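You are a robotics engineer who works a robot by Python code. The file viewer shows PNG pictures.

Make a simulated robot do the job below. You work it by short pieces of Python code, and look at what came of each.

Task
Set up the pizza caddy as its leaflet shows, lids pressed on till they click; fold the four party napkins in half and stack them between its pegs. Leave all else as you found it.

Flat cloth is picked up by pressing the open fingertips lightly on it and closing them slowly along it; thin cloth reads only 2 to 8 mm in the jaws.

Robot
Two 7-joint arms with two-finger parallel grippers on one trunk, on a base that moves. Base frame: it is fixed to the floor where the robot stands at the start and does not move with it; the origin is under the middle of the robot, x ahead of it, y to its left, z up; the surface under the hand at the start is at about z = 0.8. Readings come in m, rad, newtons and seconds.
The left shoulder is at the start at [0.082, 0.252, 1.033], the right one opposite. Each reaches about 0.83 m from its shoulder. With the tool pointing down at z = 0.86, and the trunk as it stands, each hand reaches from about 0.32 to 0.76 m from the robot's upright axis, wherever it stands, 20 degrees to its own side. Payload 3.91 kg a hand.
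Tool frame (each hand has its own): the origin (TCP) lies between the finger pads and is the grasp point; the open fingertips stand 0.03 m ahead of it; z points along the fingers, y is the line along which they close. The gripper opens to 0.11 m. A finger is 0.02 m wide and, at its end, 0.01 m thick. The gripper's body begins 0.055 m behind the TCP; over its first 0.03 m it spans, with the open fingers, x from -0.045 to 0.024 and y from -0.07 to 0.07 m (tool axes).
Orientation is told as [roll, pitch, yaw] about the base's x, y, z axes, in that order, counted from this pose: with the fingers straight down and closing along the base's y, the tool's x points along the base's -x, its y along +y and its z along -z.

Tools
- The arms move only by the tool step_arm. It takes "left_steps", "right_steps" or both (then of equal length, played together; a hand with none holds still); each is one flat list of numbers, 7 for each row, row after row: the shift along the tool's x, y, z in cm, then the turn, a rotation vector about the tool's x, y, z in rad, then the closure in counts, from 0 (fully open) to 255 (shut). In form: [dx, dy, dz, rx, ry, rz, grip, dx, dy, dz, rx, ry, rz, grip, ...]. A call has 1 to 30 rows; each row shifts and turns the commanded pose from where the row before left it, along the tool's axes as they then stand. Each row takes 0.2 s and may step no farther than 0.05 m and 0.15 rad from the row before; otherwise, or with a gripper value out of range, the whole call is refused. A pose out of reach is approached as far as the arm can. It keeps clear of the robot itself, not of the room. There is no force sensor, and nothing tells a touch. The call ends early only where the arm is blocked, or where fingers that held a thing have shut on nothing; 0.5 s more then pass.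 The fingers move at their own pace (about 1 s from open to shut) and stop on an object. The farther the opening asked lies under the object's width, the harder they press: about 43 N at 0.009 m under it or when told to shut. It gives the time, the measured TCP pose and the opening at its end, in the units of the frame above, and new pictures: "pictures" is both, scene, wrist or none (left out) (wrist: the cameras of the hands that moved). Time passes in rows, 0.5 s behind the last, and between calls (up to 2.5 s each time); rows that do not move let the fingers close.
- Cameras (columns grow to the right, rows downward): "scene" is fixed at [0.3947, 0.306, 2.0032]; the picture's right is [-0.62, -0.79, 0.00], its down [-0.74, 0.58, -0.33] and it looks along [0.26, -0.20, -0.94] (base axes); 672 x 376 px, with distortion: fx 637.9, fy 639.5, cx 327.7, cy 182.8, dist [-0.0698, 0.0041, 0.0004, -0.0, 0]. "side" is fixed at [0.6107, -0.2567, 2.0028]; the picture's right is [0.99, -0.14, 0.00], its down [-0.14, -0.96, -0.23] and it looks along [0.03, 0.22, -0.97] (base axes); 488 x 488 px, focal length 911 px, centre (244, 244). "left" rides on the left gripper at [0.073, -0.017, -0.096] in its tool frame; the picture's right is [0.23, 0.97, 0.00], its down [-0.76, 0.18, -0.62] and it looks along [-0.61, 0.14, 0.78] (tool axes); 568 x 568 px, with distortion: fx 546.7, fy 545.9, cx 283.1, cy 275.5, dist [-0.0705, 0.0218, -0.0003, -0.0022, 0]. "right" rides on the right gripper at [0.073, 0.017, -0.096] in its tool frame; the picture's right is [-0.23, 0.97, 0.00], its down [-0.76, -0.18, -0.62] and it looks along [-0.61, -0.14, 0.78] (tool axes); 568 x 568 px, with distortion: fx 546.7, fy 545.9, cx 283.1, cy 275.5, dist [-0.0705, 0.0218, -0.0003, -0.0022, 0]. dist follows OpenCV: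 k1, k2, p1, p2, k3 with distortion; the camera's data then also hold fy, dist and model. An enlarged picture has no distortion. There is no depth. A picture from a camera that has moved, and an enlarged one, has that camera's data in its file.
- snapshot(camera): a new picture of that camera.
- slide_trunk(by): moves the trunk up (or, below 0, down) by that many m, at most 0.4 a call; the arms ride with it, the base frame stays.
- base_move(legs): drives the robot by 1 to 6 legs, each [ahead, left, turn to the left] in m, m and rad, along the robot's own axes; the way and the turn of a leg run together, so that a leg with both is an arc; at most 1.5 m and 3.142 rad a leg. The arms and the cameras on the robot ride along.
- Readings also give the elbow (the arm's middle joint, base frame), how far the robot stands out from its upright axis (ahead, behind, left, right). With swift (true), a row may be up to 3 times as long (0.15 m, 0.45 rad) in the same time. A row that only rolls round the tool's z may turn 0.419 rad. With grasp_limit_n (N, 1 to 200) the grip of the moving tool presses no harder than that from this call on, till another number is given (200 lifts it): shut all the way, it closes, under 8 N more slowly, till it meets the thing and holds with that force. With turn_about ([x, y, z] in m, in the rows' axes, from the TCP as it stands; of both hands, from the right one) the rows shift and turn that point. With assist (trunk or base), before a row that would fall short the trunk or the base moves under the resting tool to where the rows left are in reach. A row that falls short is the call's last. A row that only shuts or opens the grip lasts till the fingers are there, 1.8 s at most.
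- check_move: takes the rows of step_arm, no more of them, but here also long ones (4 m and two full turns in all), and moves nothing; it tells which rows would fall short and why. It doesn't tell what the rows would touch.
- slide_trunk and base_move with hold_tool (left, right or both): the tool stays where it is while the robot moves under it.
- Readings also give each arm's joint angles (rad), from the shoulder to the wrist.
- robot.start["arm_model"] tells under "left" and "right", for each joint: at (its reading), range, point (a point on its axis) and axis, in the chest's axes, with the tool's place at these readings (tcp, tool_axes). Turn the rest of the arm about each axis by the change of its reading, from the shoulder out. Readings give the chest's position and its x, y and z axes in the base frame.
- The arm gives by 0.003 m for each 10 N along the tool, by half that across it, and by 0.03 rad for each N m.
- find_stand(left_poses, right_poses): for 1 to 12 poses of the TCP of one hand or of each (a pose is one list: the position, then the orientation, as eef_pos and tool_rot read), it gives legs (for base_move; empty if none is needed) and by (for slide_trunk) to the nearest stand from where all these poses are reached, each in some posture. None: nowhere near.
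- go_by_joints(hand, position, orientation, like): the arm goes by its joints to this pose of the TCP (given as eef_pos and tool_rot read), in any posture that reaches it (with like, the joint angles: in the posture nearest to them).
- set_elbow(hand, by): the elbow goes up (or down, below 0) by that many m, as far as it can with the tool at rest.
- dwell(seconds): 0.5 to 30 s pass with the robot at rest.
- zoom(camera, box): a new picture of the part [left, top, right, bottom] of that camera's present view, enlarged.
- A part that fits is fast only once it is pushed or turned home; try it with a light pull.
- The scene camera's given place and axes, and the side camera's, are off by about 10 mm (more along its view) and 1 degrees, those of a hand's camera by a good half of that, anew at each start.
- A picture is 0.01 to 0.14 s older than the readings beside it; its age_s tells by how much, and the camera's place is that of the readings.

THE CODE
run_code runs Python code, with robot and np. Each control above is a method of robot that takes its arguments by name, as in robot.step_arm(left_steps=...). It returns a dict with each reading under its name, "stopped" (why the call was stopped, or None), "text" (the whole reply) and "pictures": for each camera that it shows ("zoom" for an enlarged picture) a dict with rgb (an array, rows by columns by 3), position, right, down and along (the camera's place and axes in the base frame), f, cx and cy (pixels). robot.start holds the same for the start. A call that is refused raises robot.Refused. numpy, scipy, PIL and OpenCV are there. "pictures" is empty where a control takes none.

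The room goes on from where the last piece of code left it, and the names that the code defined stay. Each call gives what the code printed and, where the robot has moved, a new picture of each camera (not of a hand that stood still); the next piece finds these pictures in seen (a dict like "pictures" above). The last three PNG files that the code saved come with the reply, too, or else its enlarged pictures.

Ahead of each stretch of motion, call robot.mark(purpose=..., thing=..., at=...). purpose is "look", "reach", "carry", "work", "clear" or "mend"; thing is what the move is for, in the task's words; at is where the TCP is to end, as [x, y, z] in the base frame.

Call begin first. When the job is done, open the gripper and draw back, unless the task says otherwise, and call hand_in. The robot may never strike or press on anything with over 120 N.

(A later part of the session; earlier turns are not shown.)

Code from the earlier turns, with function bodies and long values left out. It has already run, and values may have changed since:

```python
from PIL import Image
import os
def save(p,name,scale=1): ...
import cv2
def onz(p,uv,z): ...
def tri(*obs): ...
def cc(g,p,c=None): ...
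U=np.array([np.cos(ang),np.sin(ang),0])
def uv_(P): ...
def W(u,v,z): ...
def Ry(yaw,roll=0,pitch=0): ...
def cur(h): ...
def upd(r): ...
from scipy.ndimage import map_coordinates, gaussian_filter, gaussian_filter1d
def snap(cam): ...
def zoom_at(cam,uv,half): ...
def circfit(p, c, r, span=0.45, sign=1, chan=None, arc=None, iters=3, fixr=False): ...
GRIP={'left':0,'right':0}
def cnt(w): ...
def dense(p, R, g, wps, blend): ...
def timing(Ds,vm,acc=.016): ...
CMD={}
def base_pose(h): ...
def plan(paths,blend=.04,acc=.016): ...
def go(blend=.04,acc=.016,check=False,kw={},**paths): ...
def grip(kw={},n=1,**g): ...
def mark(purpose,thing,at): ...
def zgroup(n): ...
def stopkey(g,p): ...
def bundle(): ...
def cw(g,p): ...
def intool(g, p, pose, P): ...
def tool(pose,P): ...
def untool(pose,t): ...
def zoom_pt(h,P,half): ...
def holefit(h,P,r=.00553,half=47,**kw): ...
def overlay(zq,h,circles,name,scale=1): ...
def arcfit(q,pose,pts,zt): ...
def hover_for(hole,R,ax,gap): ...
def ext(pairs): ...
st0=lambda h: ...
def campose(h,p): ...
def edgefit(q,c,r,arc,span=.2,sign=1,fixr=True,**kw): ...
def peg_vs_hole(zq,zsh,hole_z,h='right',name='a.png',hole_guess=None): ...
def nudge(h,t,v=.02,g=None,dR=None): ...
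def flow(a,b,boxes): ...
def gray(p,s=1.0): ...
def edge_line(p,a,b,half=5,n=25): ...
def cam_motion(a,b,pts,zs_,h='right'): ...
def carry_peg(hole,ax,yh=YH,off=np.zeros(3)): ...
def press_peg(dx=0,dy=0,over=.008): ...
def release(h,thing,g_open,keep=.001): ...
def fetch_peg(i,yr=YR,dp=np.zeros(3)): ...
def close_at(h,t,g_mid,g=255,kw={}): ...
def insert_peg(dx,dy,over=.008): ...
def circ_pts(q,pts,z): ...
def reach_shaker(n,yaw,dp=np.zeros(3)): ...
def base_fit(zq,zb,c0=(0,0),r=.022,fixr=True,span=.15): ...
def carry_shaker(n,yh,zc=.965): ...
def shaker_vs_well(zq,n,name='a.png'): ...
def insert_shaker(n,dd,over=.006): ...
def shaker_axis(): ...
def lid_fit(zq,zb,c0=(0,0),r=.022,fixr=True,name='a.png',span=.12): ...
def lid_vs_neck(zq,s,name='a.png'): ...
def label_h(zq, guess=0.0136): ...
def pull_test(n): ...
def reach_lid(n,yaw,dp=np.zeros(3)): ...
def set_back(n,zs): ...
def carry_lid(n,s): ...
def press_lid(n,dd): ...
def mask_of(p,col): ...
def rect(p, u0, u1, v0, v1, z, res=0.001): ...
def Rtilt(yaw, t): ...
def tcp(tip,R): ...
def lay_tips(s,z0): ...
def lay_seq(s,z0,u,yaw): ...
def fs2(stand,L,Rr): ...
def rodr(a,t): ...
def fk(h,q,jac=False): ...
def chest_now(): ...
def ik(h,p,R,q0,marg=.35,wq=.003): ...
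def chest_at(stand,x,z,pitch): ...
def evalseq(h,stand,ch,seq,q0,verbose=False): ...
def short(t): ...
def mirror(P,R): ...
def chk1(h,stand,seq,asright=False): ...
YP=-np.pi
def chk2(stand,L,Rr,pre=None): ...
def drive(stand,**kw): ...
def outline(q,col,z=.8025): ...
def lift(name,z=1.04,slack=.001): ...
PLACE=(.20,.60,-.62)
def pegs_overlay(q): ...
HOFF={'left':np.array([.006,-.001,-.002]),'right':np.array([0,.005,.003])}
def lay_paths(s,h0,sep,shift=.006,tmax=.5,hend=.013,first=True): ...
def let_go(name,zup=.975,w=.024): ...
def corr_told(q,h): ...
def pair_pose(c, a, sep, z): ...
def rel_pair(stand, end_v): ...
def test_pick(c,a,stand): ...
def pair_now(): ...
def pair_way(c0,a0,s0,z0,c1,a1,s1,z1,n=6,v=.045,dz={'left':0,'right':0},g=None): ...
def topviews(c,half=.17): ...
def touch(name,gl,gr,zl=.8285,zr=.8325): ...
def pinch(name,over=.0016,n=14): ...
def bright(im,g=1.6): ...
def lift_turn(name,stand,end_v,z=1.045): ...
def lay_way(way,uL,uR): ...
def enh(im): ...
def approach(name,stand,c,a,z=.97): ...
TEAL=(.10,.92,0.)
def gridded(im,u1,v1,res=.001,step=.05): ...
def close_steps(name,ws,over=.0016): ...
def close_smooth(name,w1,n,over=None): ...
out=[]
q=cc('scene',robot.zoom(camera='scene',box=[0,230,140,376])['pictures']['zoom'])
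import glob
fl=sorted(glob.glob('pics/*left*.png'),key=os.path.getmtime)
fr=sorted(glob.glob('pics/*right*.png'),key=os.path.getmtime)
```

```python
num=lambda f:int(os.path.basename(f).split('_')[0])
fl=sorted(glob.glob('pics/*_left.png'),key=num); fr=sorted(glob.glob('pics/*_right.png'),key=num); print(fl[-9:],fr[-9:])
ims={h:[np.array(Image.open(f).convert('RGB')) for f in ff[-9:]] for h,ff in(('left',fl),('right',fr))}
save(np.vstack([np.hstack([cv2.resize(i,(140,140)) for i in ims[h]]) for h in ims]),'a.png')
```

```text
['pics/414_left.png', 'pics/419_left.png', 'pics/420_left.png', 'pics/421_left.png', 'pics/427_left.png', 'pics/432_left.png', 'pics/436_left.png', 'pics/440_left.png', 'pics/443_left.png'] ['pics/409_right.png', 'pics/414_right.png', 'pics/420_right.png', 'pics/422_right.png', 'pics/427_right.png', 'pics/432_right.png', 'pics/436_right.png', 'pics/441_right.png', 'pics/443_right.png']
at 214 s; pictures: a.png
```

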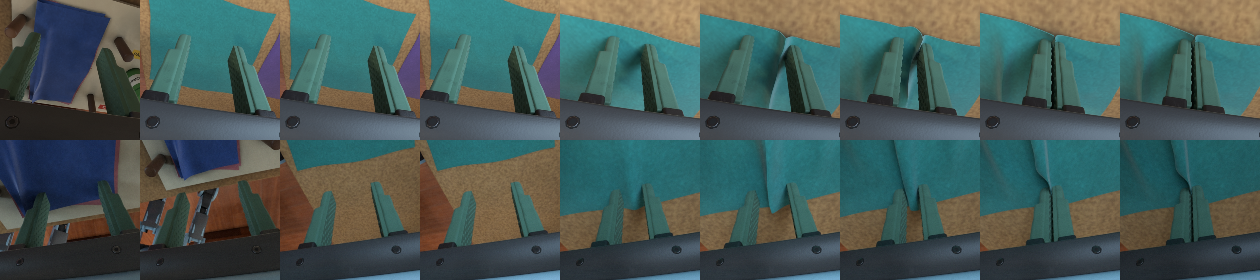

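```python
def weave(h,img,c):
    q=cc(h,snap(h)) if h not in QN else QN[h]; QN[h]=q; q=dict(q); q['rgb']=img
    A=rect(q,c[0]-.12,c[0]+.12,c[1]-.09,c[1]+.09,.8025+HOFF[h][2],.0004); G=A[...,1].astype(np.float32)
    return gaussian_filter(G,2)-gaussian_filter(G,12)
QN={}
for h,c,spots in(('right',(.563,.83),[(.525,.84),(.50,.825),(.60,.835),(.615,.82)]),('left',(.579,1.0),[(.545,1.02),(.525,1.02),(.612,1.015),(.63,1.0)])):
    seqi=[weave(h,ims[h][k],c) for k in(4,5,6,7)]; N=seqi[-1]
    for u,v in spots:
        y=int((c[0]+.12-u)/.0004); x=int((c[1]+.09-v)/.0004); T=N[y-28:y+28,x-35:x+35]; res=[]
        for O in seqi[:3]:
            m=cv2.matchTemplate(O[max(0,y-120):y+120,x-55:x+55],T,cv2.TM_CCOEFF_NORMED); iy,ix=np.unravel_index(m.argmax(),m.shape)
            res.append((round(-(y-28-(max(0,y-120)+iy))*.4,1),round(float(m.max()),2)))
        print(h,(u,v),'moved in u since (mm, score):',res)
```

```text
right (0.525, 0.84) moved in u since (mm, score): [(np.float64(10.8), 0.51), (np.float64(4.8), 0.7), (np.float64(-3.6), 0.65)]
right (0.5, 0.825) moved in u since (mm, score): [(np.float64(-21.6), 0.37), (np.float64(-15.6), 0.28), (np.float64(-1.2), 0.69)]
right (0.6, 0.835) moved in u since (mm, score): [(np.float64(-20.8), 0.52), (np.float64(-16.4), 0.75), (np.float64(-7.6), 0.8)]
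right (0.615, 0.82) moved in u since (mm, score): [(np.float64(-7.6), 0.47), (np.float64(-8.0), 0.46), (np.float64(-6.0), 0.64)]
left (0.545, 1.02) moved in u since (mm, score): [(np.float64(10.0), 0.7), (np.float64(19.2), 0.61), (np.float64(4.8), 0.62)]
left (0.525, 1.02) moved in u since (mm, score): [(np.float64(1.2), 0.85), (np.float64(0.4), 0.85), (np.float64(0.4), 0.92)]
left (0.612, 1.015) moved in u since (mm, score): [(np.float64(-23.6), 0.6), (np.float64(-16.4), 0.51), (np.float64(-8.0), 0.77)]
left (0.63, 1.0) moved in u since (mm, score): [(np.float64(-33.2), 0.3), (np.float64(-15.6), 0.36), (np.float64(-7.6), 0.88)]
at 214 s; pictures: none, as the robot has not moved
```

```python
zc={h:cur(h)[0][2] for h in('left','right')}; g=cnt(.066); paths={}
for h in zc:
    p,R=CMD[h]; paths[h]=[(np.r_[p[:2],zc[h]+.005],R,None,.003),(np.r_[p[:2],zc[h]+.007],R,cnt(.03),.001),(np.r_[p[:2],zc[h]+.05],R,g,.02)]
mark('mend','teal napkin',paths['right'][-1][0]); go(blend=.0003,**paths)
def views(c,half=.16,scene=True):
    out=[]
    for h in('left','right'):
        q=cc(h,snap(h)); out.append(gridded(rect(q,c[0]-half,c[0]+half,c[1]-half,c[1]+half,.8035+HOFF[h][2],.0006),c[0]+half,c[1]+half,.0006))
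    save(bright(np.hstack(out),1.4),'a.png')
views((.57,.92))
```

```text
left uvz [0.579  1.0246 0.8817] rpy [ 0.     -0.003  -1.6446] open 0.0664 q [2.063, 0.494, -1.855, 1.794, 1.55, -1.3, -0.342] t 215.9
   rows 8 err mm [-0.5  0.6  0.5]
right uvz [0.5626 0.8128 0.8862] rpy [ 0.     -0.001  -1.6466] open 0.0661 q [1.934, 0.529, -1.684, 1.855, -1.686, 1.443, -0.159] t 215.9
   rows 8 err mm [-0.4  0.3  0.1]
at 216 s; pictures: scene, right, left, side, a.png
```

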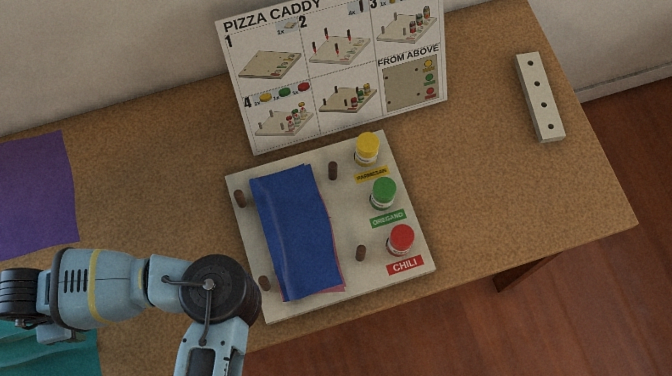

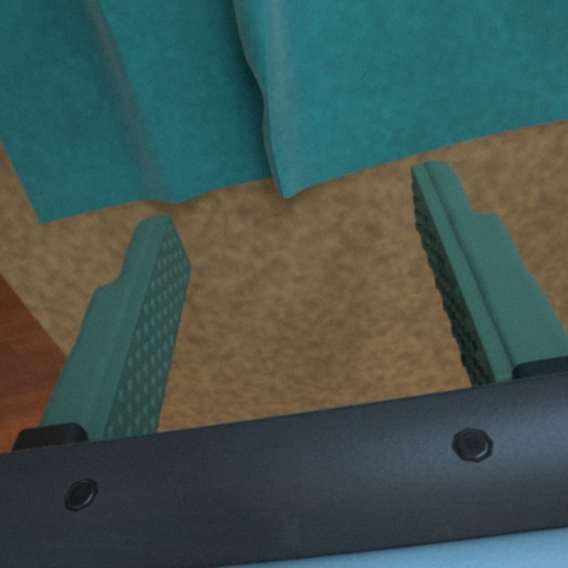

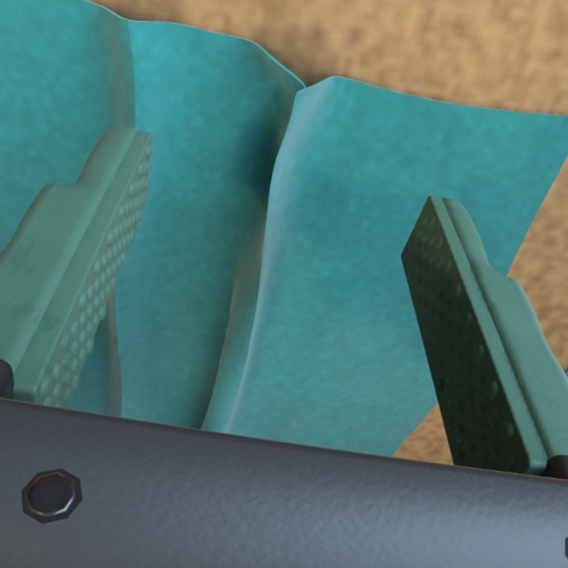

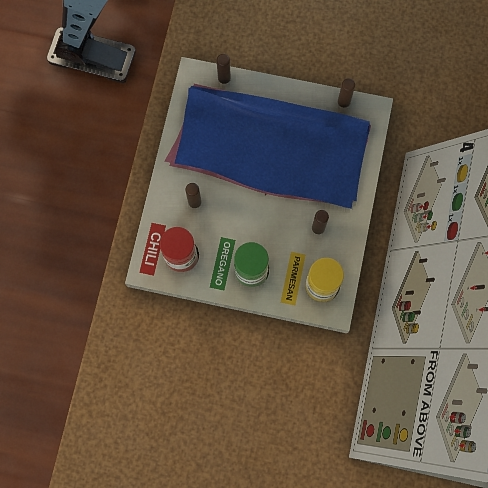

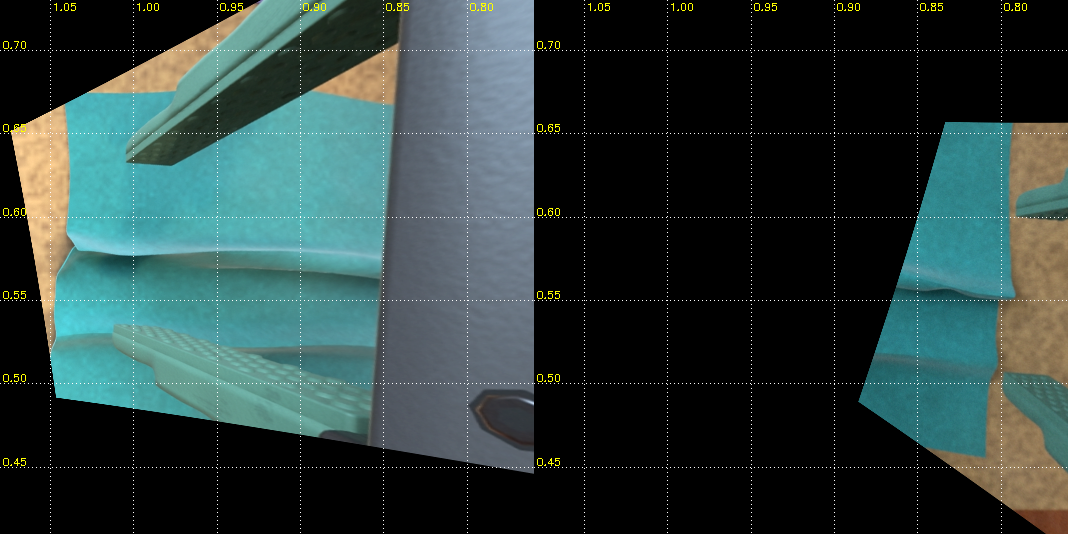

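```python
gl,gr=(.571,1.023),(.5565,.8135); a=np.arctan2(gl[1]-gr[1],gl[0]-gr[0]); R=Ry(a-np.pi); g=cnt(.05)
gL,gR=W(*gl,.8311+.0008),W(*gr,.8361+.0008)
mark('mend','teal napkin',gR)
go(left=[(gL+[0,0,.03],R,g,.015),(gL,R,None,.009)],right=[(gR+[0,0,.03],R,g,.015),(gR,R,None,.009)],blend=.004)
close_smooth('teal napkin',0,11); os.replace('a.png','b.png'); views((.57,.92))
```

```text
left uvz [0.5698 1.0238 0.8321] rpy [ 0.     -0.002  -1.6366] open 0.0513 q [1.972, 0.478, -1.895, 1.778, 1.454, -1.241, -0.305] t 217.8
   rows 6 err mm [-1.2  0.8  0.2]
right uvz [0.556  0.8148 0.8373] rpy [-0.002  -0.003  -1.6396] open 0.0481 q [1.852, 0.513, -1.731, 1.833, -1.778, 1.381, -0.154] t 217.8
   rows 6 err mm [-0.5  1.3  0.4]
left uvz [0.5699 1.0237 0.8324] rpy [ 0.     -0.002  -1.6366] open 0.002 q [1.972, 0.478, -1.894, 1.78, 1.454, -1.241, -0.305] t 226.2
right uvz [0.5558 0.8147 0.8375] rpy [-0.002  -0.003  -1.6396] open 0.002 q [1.852, 0.513, -1.731, 1.833, -1.777, 1.381, -0.155] t 226.2
at 226 s; pictures: scene, right, left, side, b.png, a.png
```

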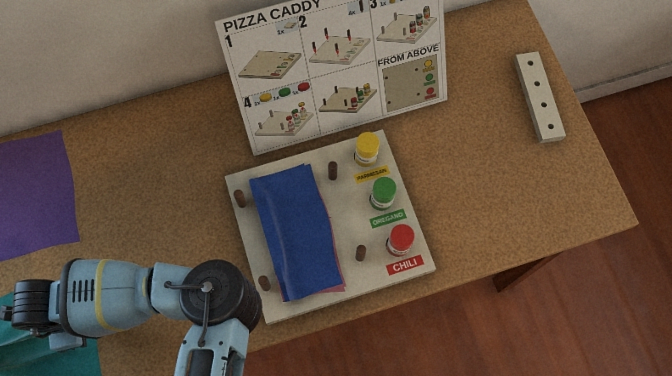

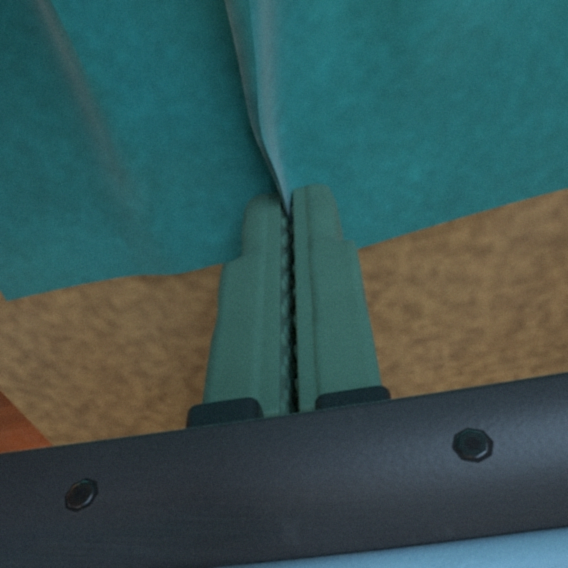

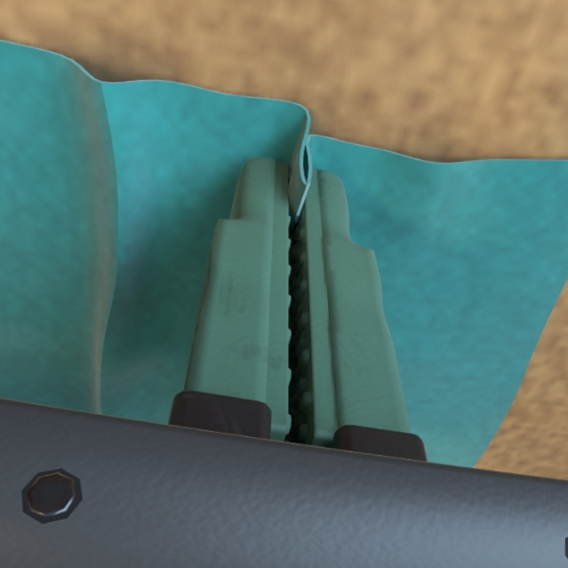

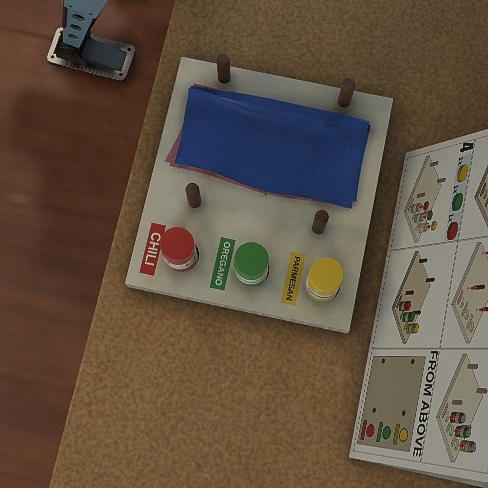

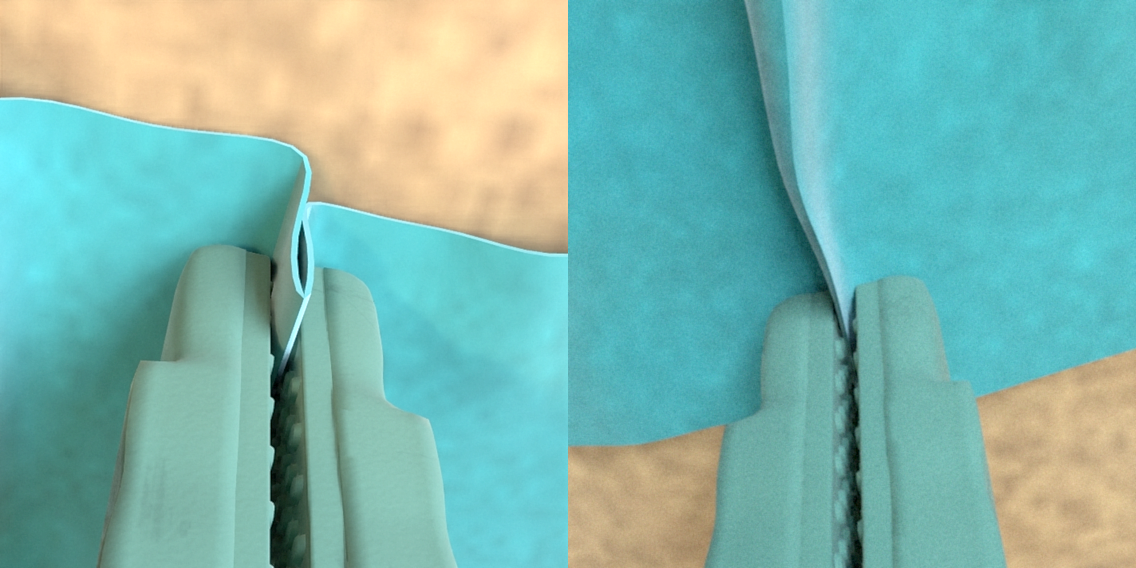

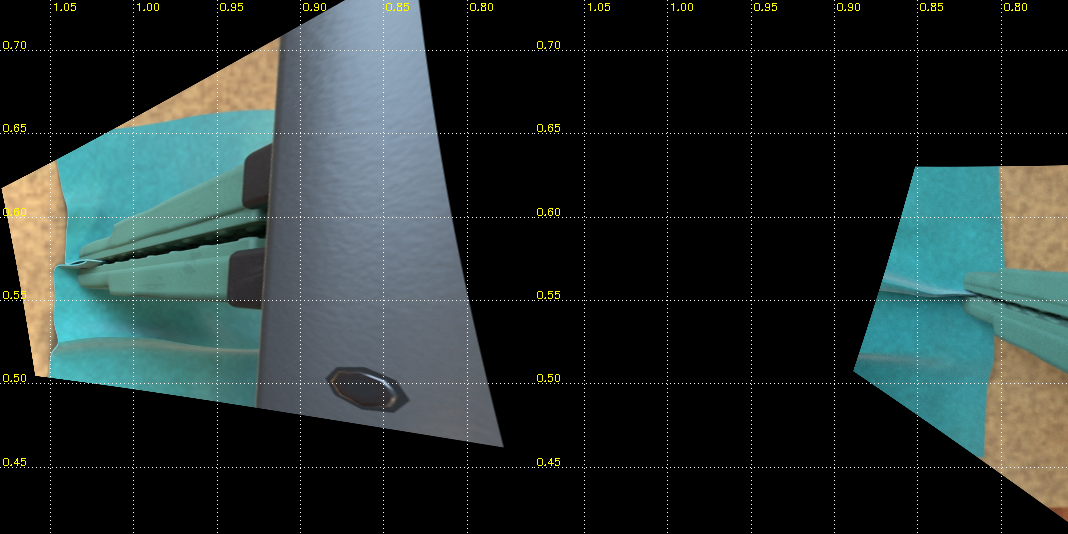

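```python
lift_turn('teal napkin',TEAL,.42)
save(bright(np.hstack([zoom_at('left',(305,120),120)['rgb'],zoom_at('right',(265,120),120)['rgb']]),1.5),'b.png')
```

```text
(16, 'every row is in reach')
left uvz [0.6209 1.0658 1.0434] rpy [-0.004  -0.003  -2.5246] open 0.002 q [2.257, 0.567, -1.642, 1.655, 1.777, -1.613, -1.436] t 230.0
   rows 16 err mm [-0.9  0.6 -0.5]
right uvz [0.4515 0.9463 1.0491] rpy [ 0.004   0.     -2.5266] open 0.002 q [2.264, 0.168, -1.513, 1.939, -1.312, 1.578, 1.161] t 230.0
   rows 16 err mm [-0.2  0.7  0.1]
at 230 s; pictures: scene, right, left, side, b.png
```

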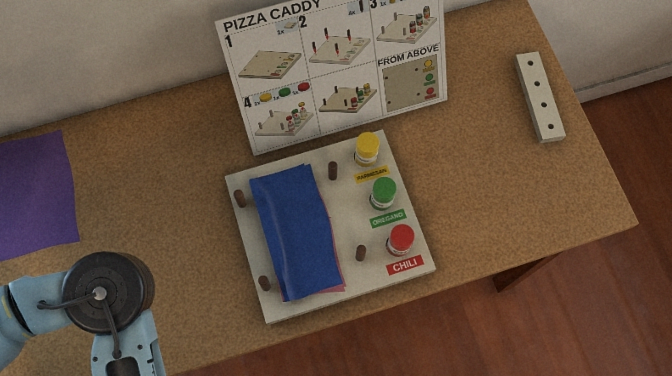

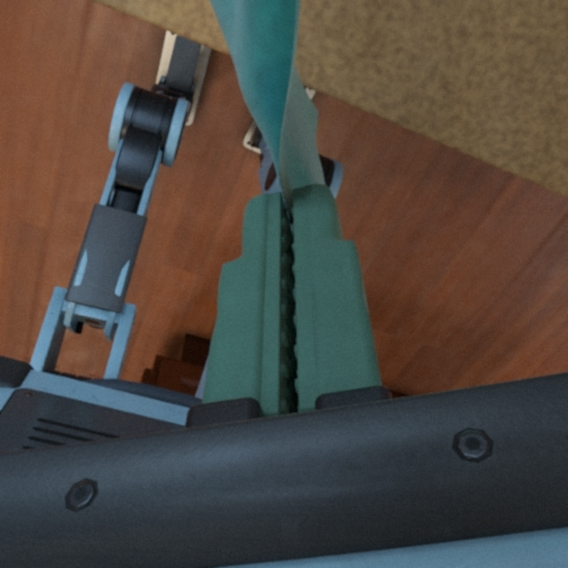

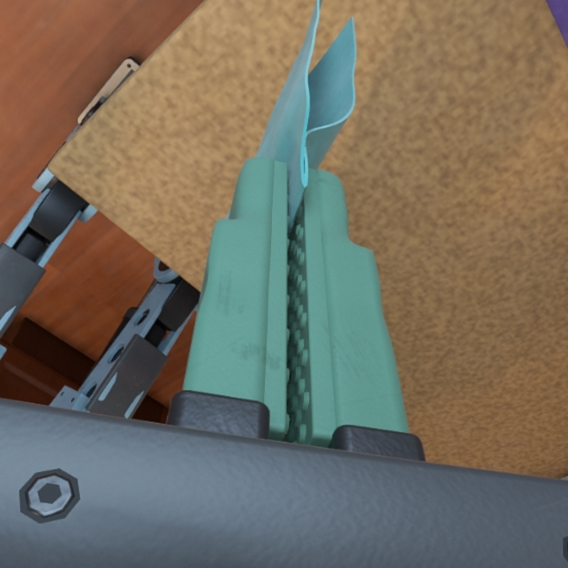

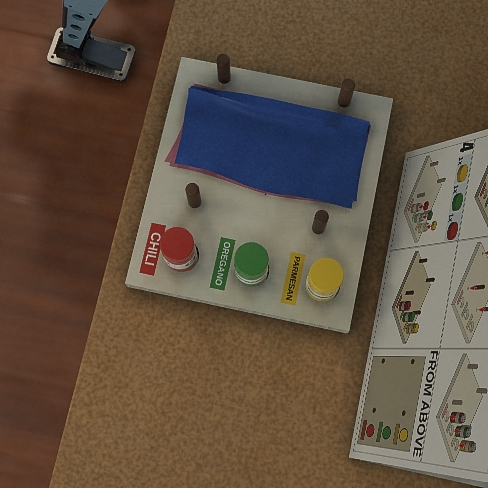

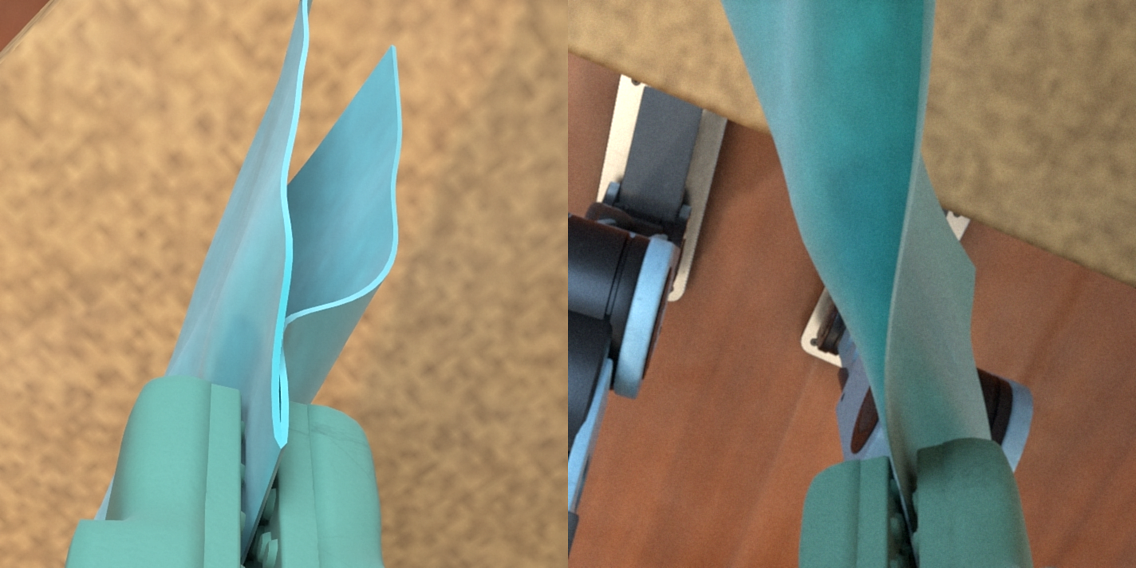

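```python
import inspect
mark('carry','teal napkin',W(.4967,.42,1.045))
r=drive(PLACE)
print(pair_now())
z=robot.zoom(camera='side',box=[130,30,410,260])
save(z['pictures']['zoom']['rgb'],'a.png')
```

```text
stand [0.2026 0.5971] -0.613
left uvz [0.709  0.4209 1.0435] rpy [-0.005  -0.002   3.1494] open 0.002 q [2.257, 0.565, -1.642, 1.655, 1.778, -1.613, -1.435] t 233.2
right uvz [0.5016 0.4202 1.0487] rpy [0.002  0.     3.1454] open 0.002 q [2.264, 0.169, -1.513, 1.939, -1.312, 1.578, 1.161] t 233.2
(array([0.6053, 0.4205]), np.float64(0.0032744353408109463), np.float64(0.20738548647386096))
at 233 s; pictures: scene, right, left, side, a.png
```

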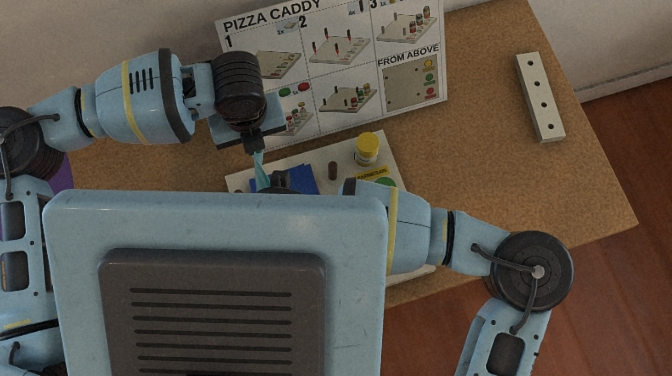

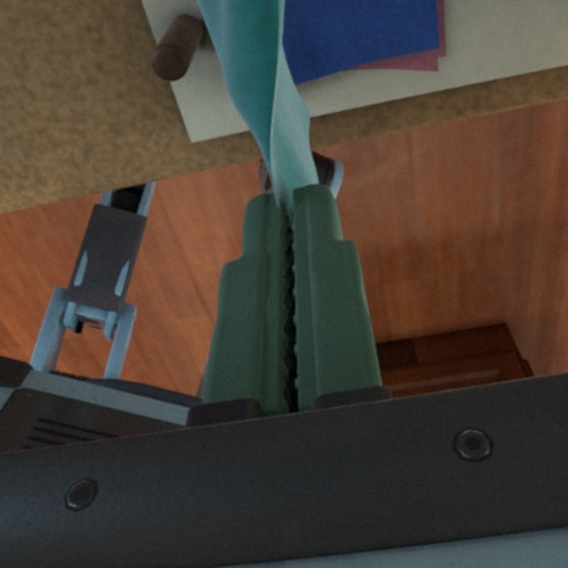

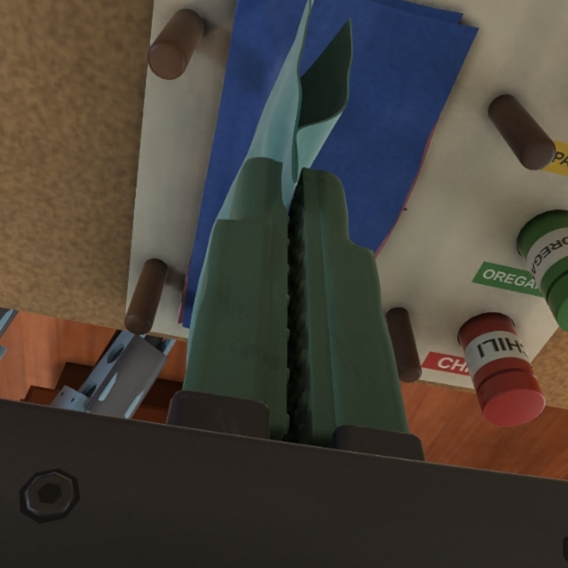

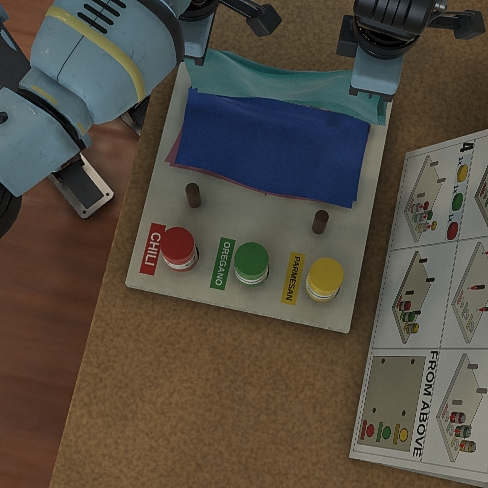

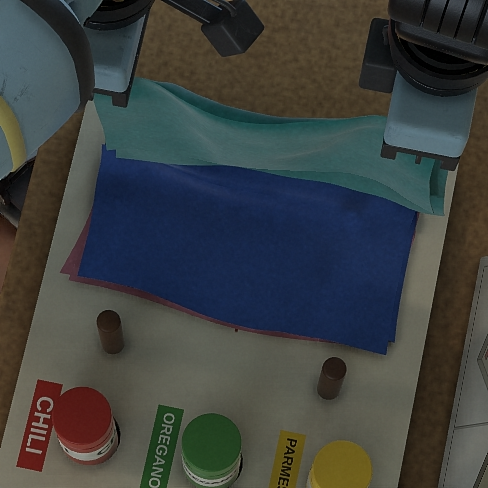

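```python
za=robot.zoom(camera='side',box=[330,50,411,131])['pictures']['zoom']
zb=robot.zoom(camera='side',box=[165,35,246,116])['pictures']['zoom']
zl=robot.zoom(camera='left',box=[220,0,420,200])['pictures']['zoom']
save(enh(za['rgb']),'a.png'); save(enh(zb['rgb']),'b.png'); save(enh(zl['rgb']),'c.png')
```

```text
at 235 s; pictures: a.png, b.png, c.png
```

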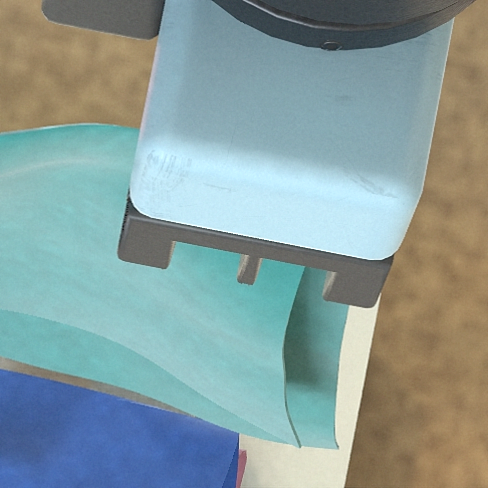

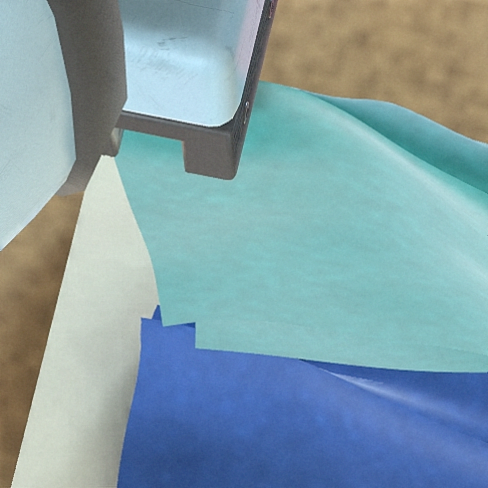

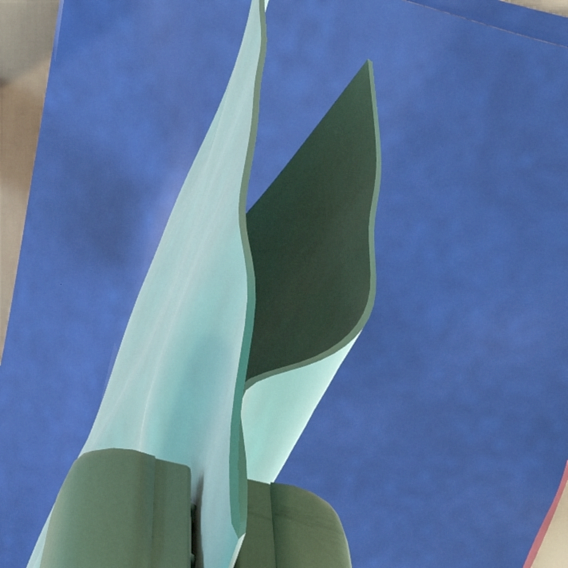

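```python
qa=cc('side',za); ql=corr_told(cc('left',zl),'left'); qb=cc('side',zb)
X,e=tri((qa,(300,447)),(ql,(370,60))); print('-v far corner',uv_(X),e)
X2,e=tri((qa,(337,448)),(ql,(262,-3))); print('+v far corner',uv_(X2),e)
X3,e=tri((qa,(287,340)),(ql,(374,290))); print('-v edge mid',uv_(X3),e)
for h in('left','right'): print(h,uv_(cur(h)[0]-W(*HOFF[h])))
for z_ in(.90,.91,.92):
    print(z_,uv_(onz(qb,(163,325),z_)),uv_(onz(qb,(196,348),z_)))
zs=robot.zoom(camera='side',box=[150,50,400,300])['pictures']['zoom']; q=cc('side',zs)
save(bright(gridded(rect(q,.42,.78,.22,.52,.836,.0005),.78,.52,.0005),1.5),'a.png')
```

```text
-v far corner [0.7314 0.4071 0.9316] [0.0009, 0.0009]
+v far corner [0.736  0.4181 0.9144] [0.0058, 0.0058]
-v edge mid [0.7214 0.4081 0.9825] [0.0008, 0.0008]
left [0.703  0.4219 1.0455]
right [0.5016 0.4152 1.0457]
0.9 [0.4872 0.4169 0.9   ] [0.4954 0.4132 0.9   ]
0.91 [0.4887 0.4128 0.91  ] [0.4968 0.4091 0.91  ]
0.92 [0.4903 0.4088 0.92  ] [0.4983 0.4051 0.92  ]
at 235 s; pictures: a.png
```

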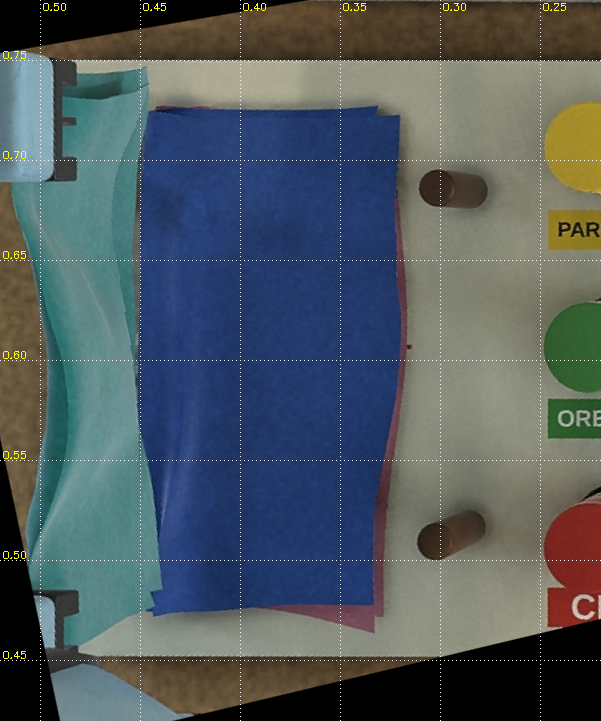

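```python
way=[(.329,.142,.08,.035),(.329,.112,.15,.018),(.338,.092,.22,.018),(.381,.064,.35,.018),(.417,.028,.46,.014)]
paths=lay_way(way,.7045,.4971)
k=go(check=True,blend=.012,acc=.007,**paths); print(k)
if 'every' in k[1]:
    mark('carry','teal napkin',paths['right'][-1][0]); go(blend=.012,acc=.007,**paths)
    z=robot.zoom(camera='side',box=[150,50,390,240]); save(bright(z['pictures']['zoom']['rgb'],1.5),'a.png')
```

```text
(16, 'every row is in reach')
left uvz [0.7047 0.4309 0.8817] rpy [ 0.461  -0.002   3.1424] open 0.002 q [1.897, 0.834, -1.719, 1.934, 1.319, -0.925, -1.37] t 239.5
   rows 16 err mm [0.2 1.4 0.1]
right uvz [0.497  0.4351 0.8865] rpy [0.459  0.     3.1444] open 0.002 q [2.087, -0.164, -1.901, 1.852, -1.679, 1.677, 1.405] t 239.5
   rows 16 err mm [-0.1  0.8 -0.1]
at 240 s; pictures: scene, right, left, side, a.png
```

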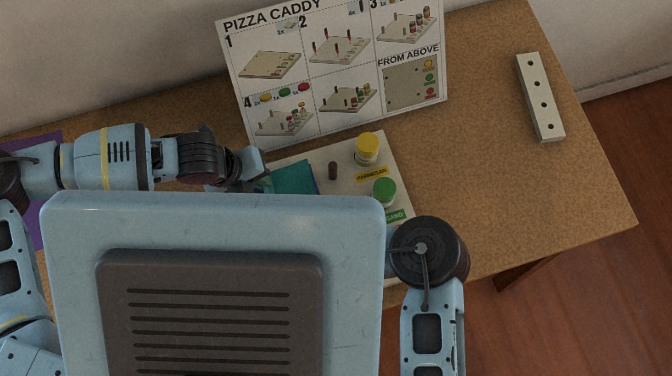

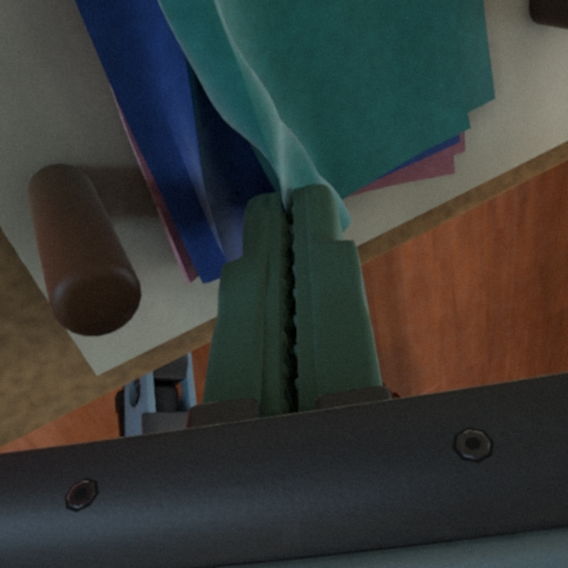

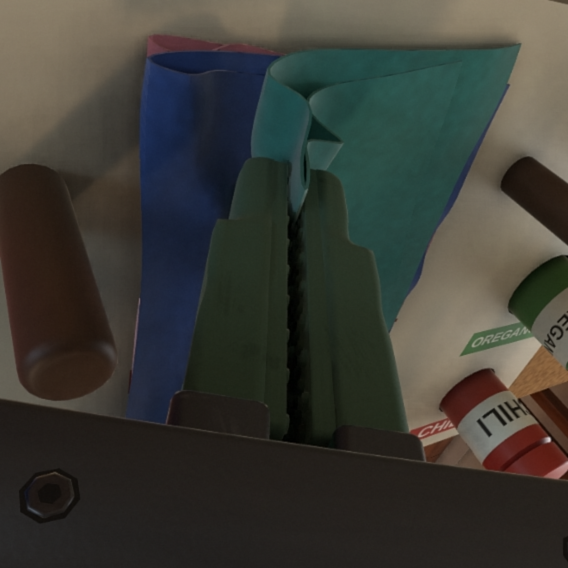

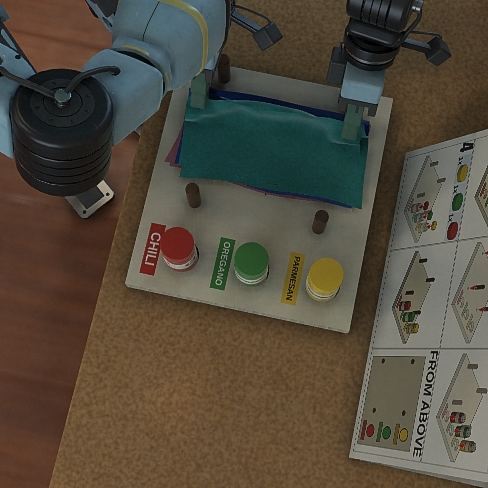

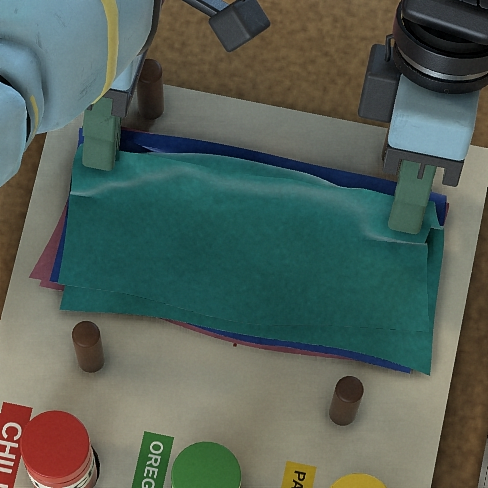

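```python
zs=robot.zoom(camera='side',box=[150,50,400,300])['pictures']['zoom']; q=cc('side',zs)
save(bright(gridded(rect(q,.44,.76,.26,.50,.841,.0005),.76,.50,.0005),1.6),'a.png')
zl=robot.zoom(camera='left',box=[220,0,540,320])['pictures']['zoom']; save(enh(zl['rgb']),'b.png')
zr=robot.zoom(camera='right',box=[200,0,520,320])['pictures']['zoom']; save(enh(zr['rgb']),'c.png')
```

```text
at 240 s; pictures: a.png, b.png, c.png
```

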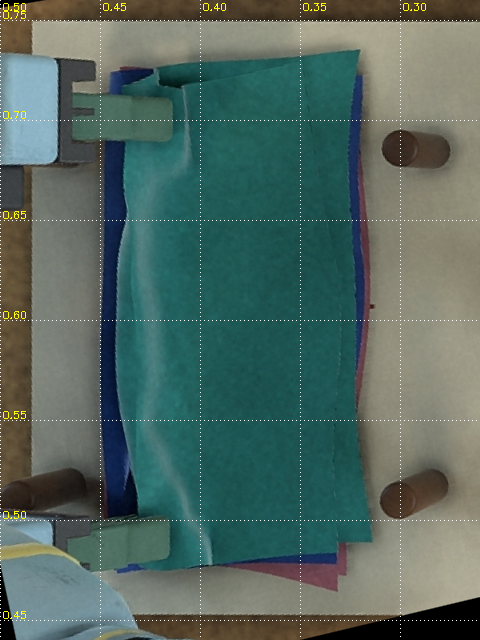

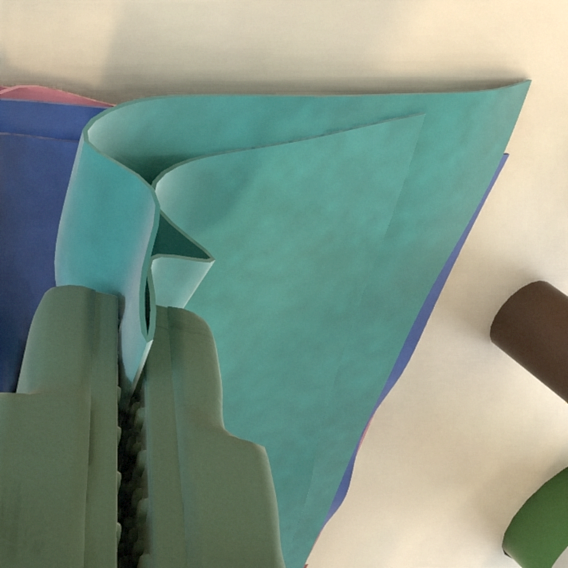

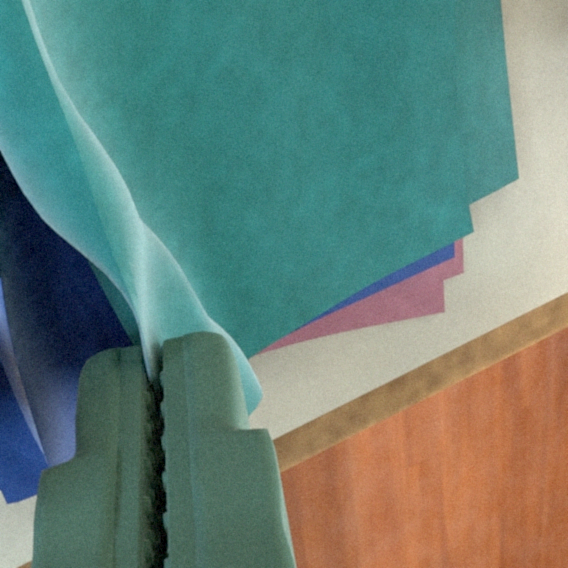

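```python
name='teal napkin'; w=.024
g=round(cnt(w)); rows={}; paths={}
for h,sg in(('left',1),('right',-1)):
    p,R=CMD[h]; d=sg*.003*U+[0,0,.002]; rows[h+'_steps']=[*map(float,R.T@d*100),0,0,0,g, *map(float,R.T@d*50),0,0,0,g]; CMD[h]=(p+1.5*d,R); GRIP[h]=g
mark('clear',name,W(.497,.40,.93)); upd(robot.step_arm(**rows))
for h,sg,u in(('left',1,.712),('right',-1,.497)):
    p,R=CMD[h]; a=p-R[:,2]*.035+sg*.006*U
    paths[h]=[(a,R,None,.014),(W(u,.41,.935),Ry(YP),None,.025)]
go(blend=.012,acc=.012,**paths)
def stackview(z=.841,name='a.png',k=1.6):
    zs=robot.zoom(camera='side',box=[150,50,400,300])['pictures']['zoom']; q=cc('side',zs)
    save(bright(gridded(rect(q,.44,.76,.26,.50,z,.0005),.76,.50,.0005),k),name)
stackview()
```

```text
left uvz [0.7125 0.4119 0.935 ] rpy [0.     0.002  3.1434] open 0.0241 q [2.075, 0.541, -1.721, 1.644, 1.611, -1.447, -1.429] t 243.0
   rows 10 err mm [0.5 1.9 0. ]
right uvz [0.4971 0.412  0.9352] rpy [0.003  0.002  3.1474] open 0.0238 q [2.044, 0.197, -1.667, 2.004, -1.59, 1.48, 1.189] t 243.0
   rows 10 err mm [0.1 2.  0.2]
at 243 s; pictures: scene, right, left, side, a.png
```

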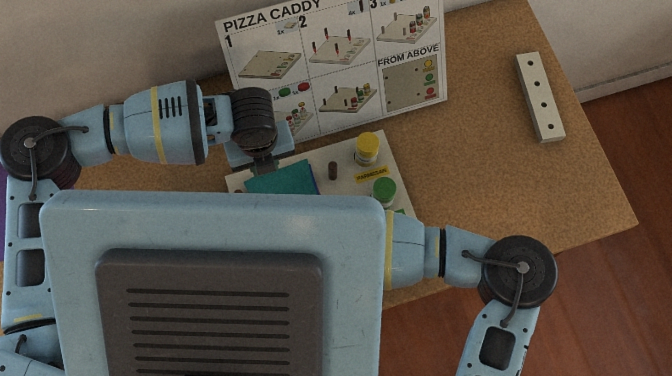

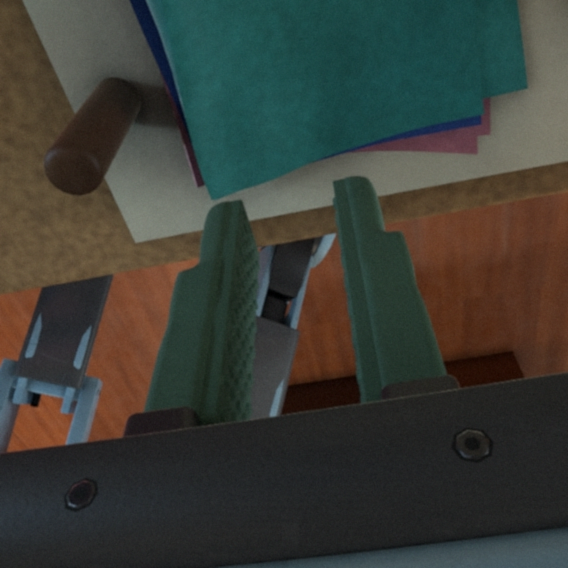

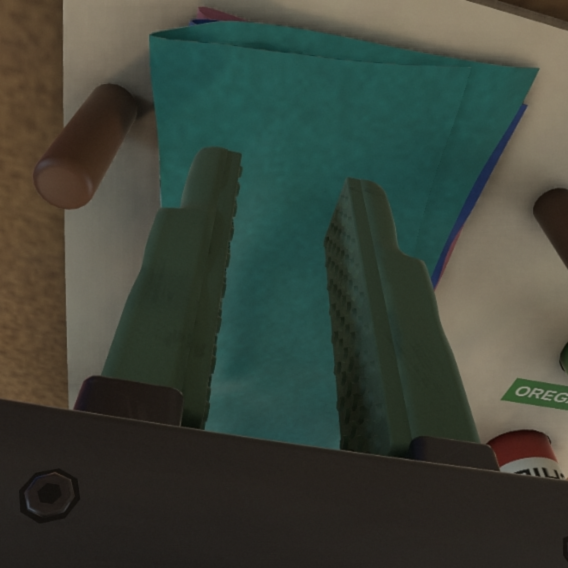

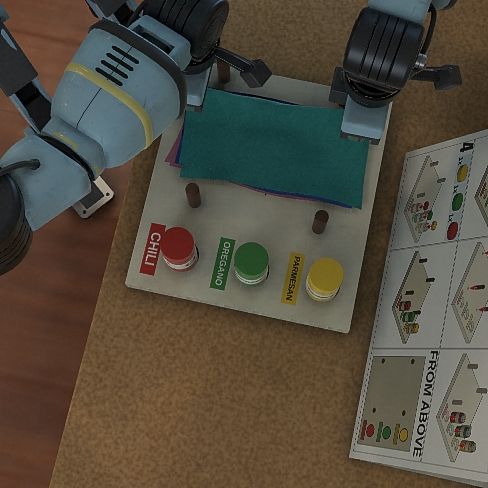

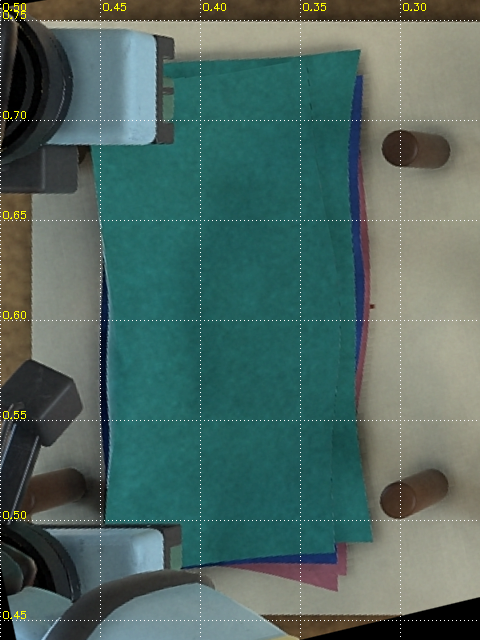

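```python
R=Ry(YP)
mark('mend','teal napkin',W(.499,.383,.8640))
go(left=[(W(.711,.386,.882),R,255,.022),(W(.711,.386,.8592),R,255,.008)],right=[(W(.499,.383,.886),R,255,.022),(W(.499,.383,.8640),R,255,.008)],blend=.006,acc=.01)
stackview()
```

```text
left uvz [0.711  0.3868 0.8601] rpy [-0.002   0.002   3.1434] open 0.0 q [1.957, 0.442, -1.778, 1.51, 1.527, -1.337, -1.447] t 244.8
   rows 7 err mm [-0.   0.8  0.9]
right uvz [0.4992 0.3842 0.8653] rpy [0.004  0.     3.1444] open 0.0 q [1.93, 0.253, -1.777, 1.965, -1.74, 1.398, 1.121] t 244.8
   rows 7 err mm [0.2 1.2 1.3]
at 245 s; pictures: scene, right, left, side, a.png
```

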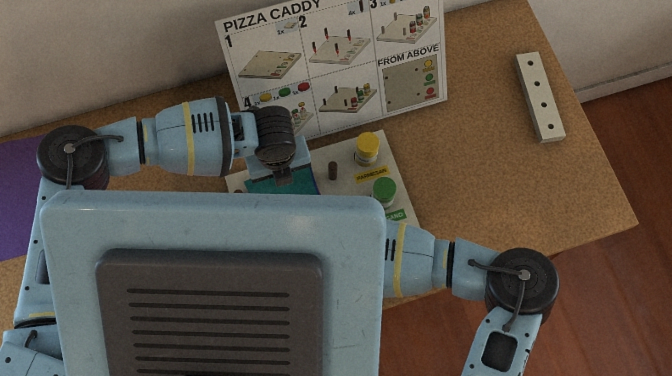

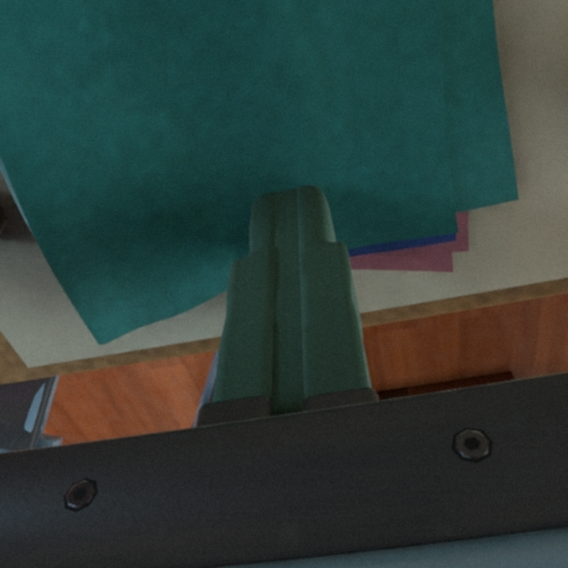

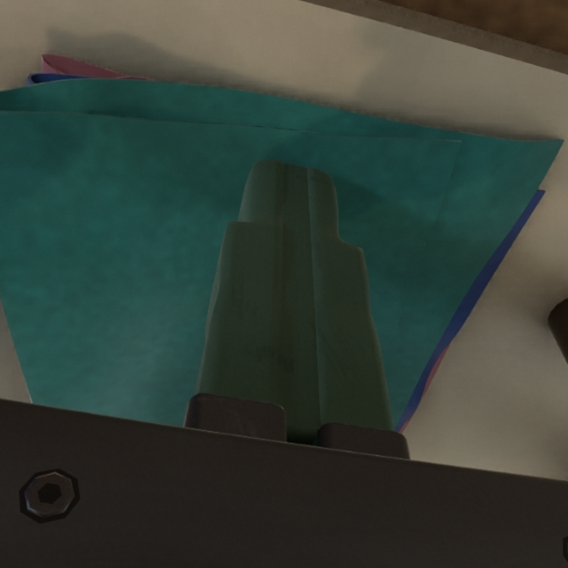

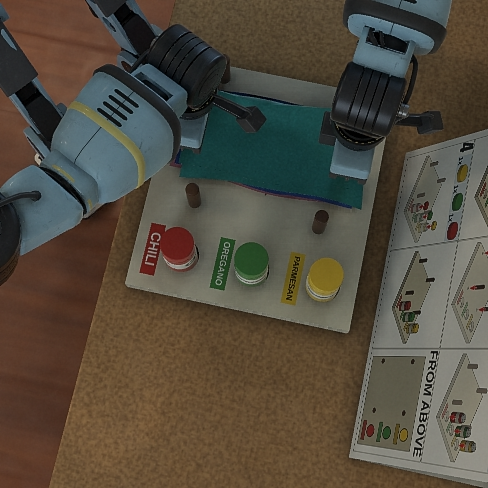

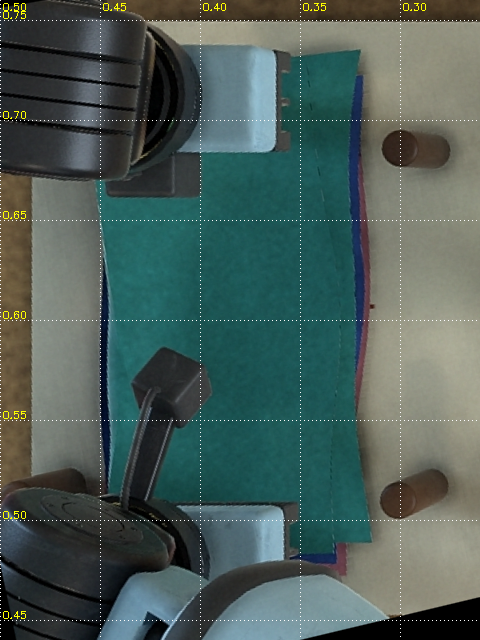

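```python
mark('mend','teal napkin',W(.499,.370,.8643))
go(left=[(W(.712,.365,.8592),R,255,.005)],right=[(W(.499,.370,.8643),R,255,.005)],blend=.004,acc=.006)
stackview()
```

```text
left uvz [0.7122 0.3663 0.8599] rpy [-0.003   0.      3.1444] open 0.0 q [1.965, 0.375, -1.787, 1.422, 1.555, -1.332, -1.471] t 246.2
   rows 5 err mm [0.2 1.3 0.7]
right uvz [0.4989 0.3718 0.8651] rpy [0.004  0.002  3.1444] open 0.0 q [1.936, 0.286, -1.775, 1.97, -1.738, 1.395, 1.091] t 246.2
   rows 5 err mm [-0.1  1.8  0.8]
at 246 s; pictures: scene, right, left, side, a.png
```

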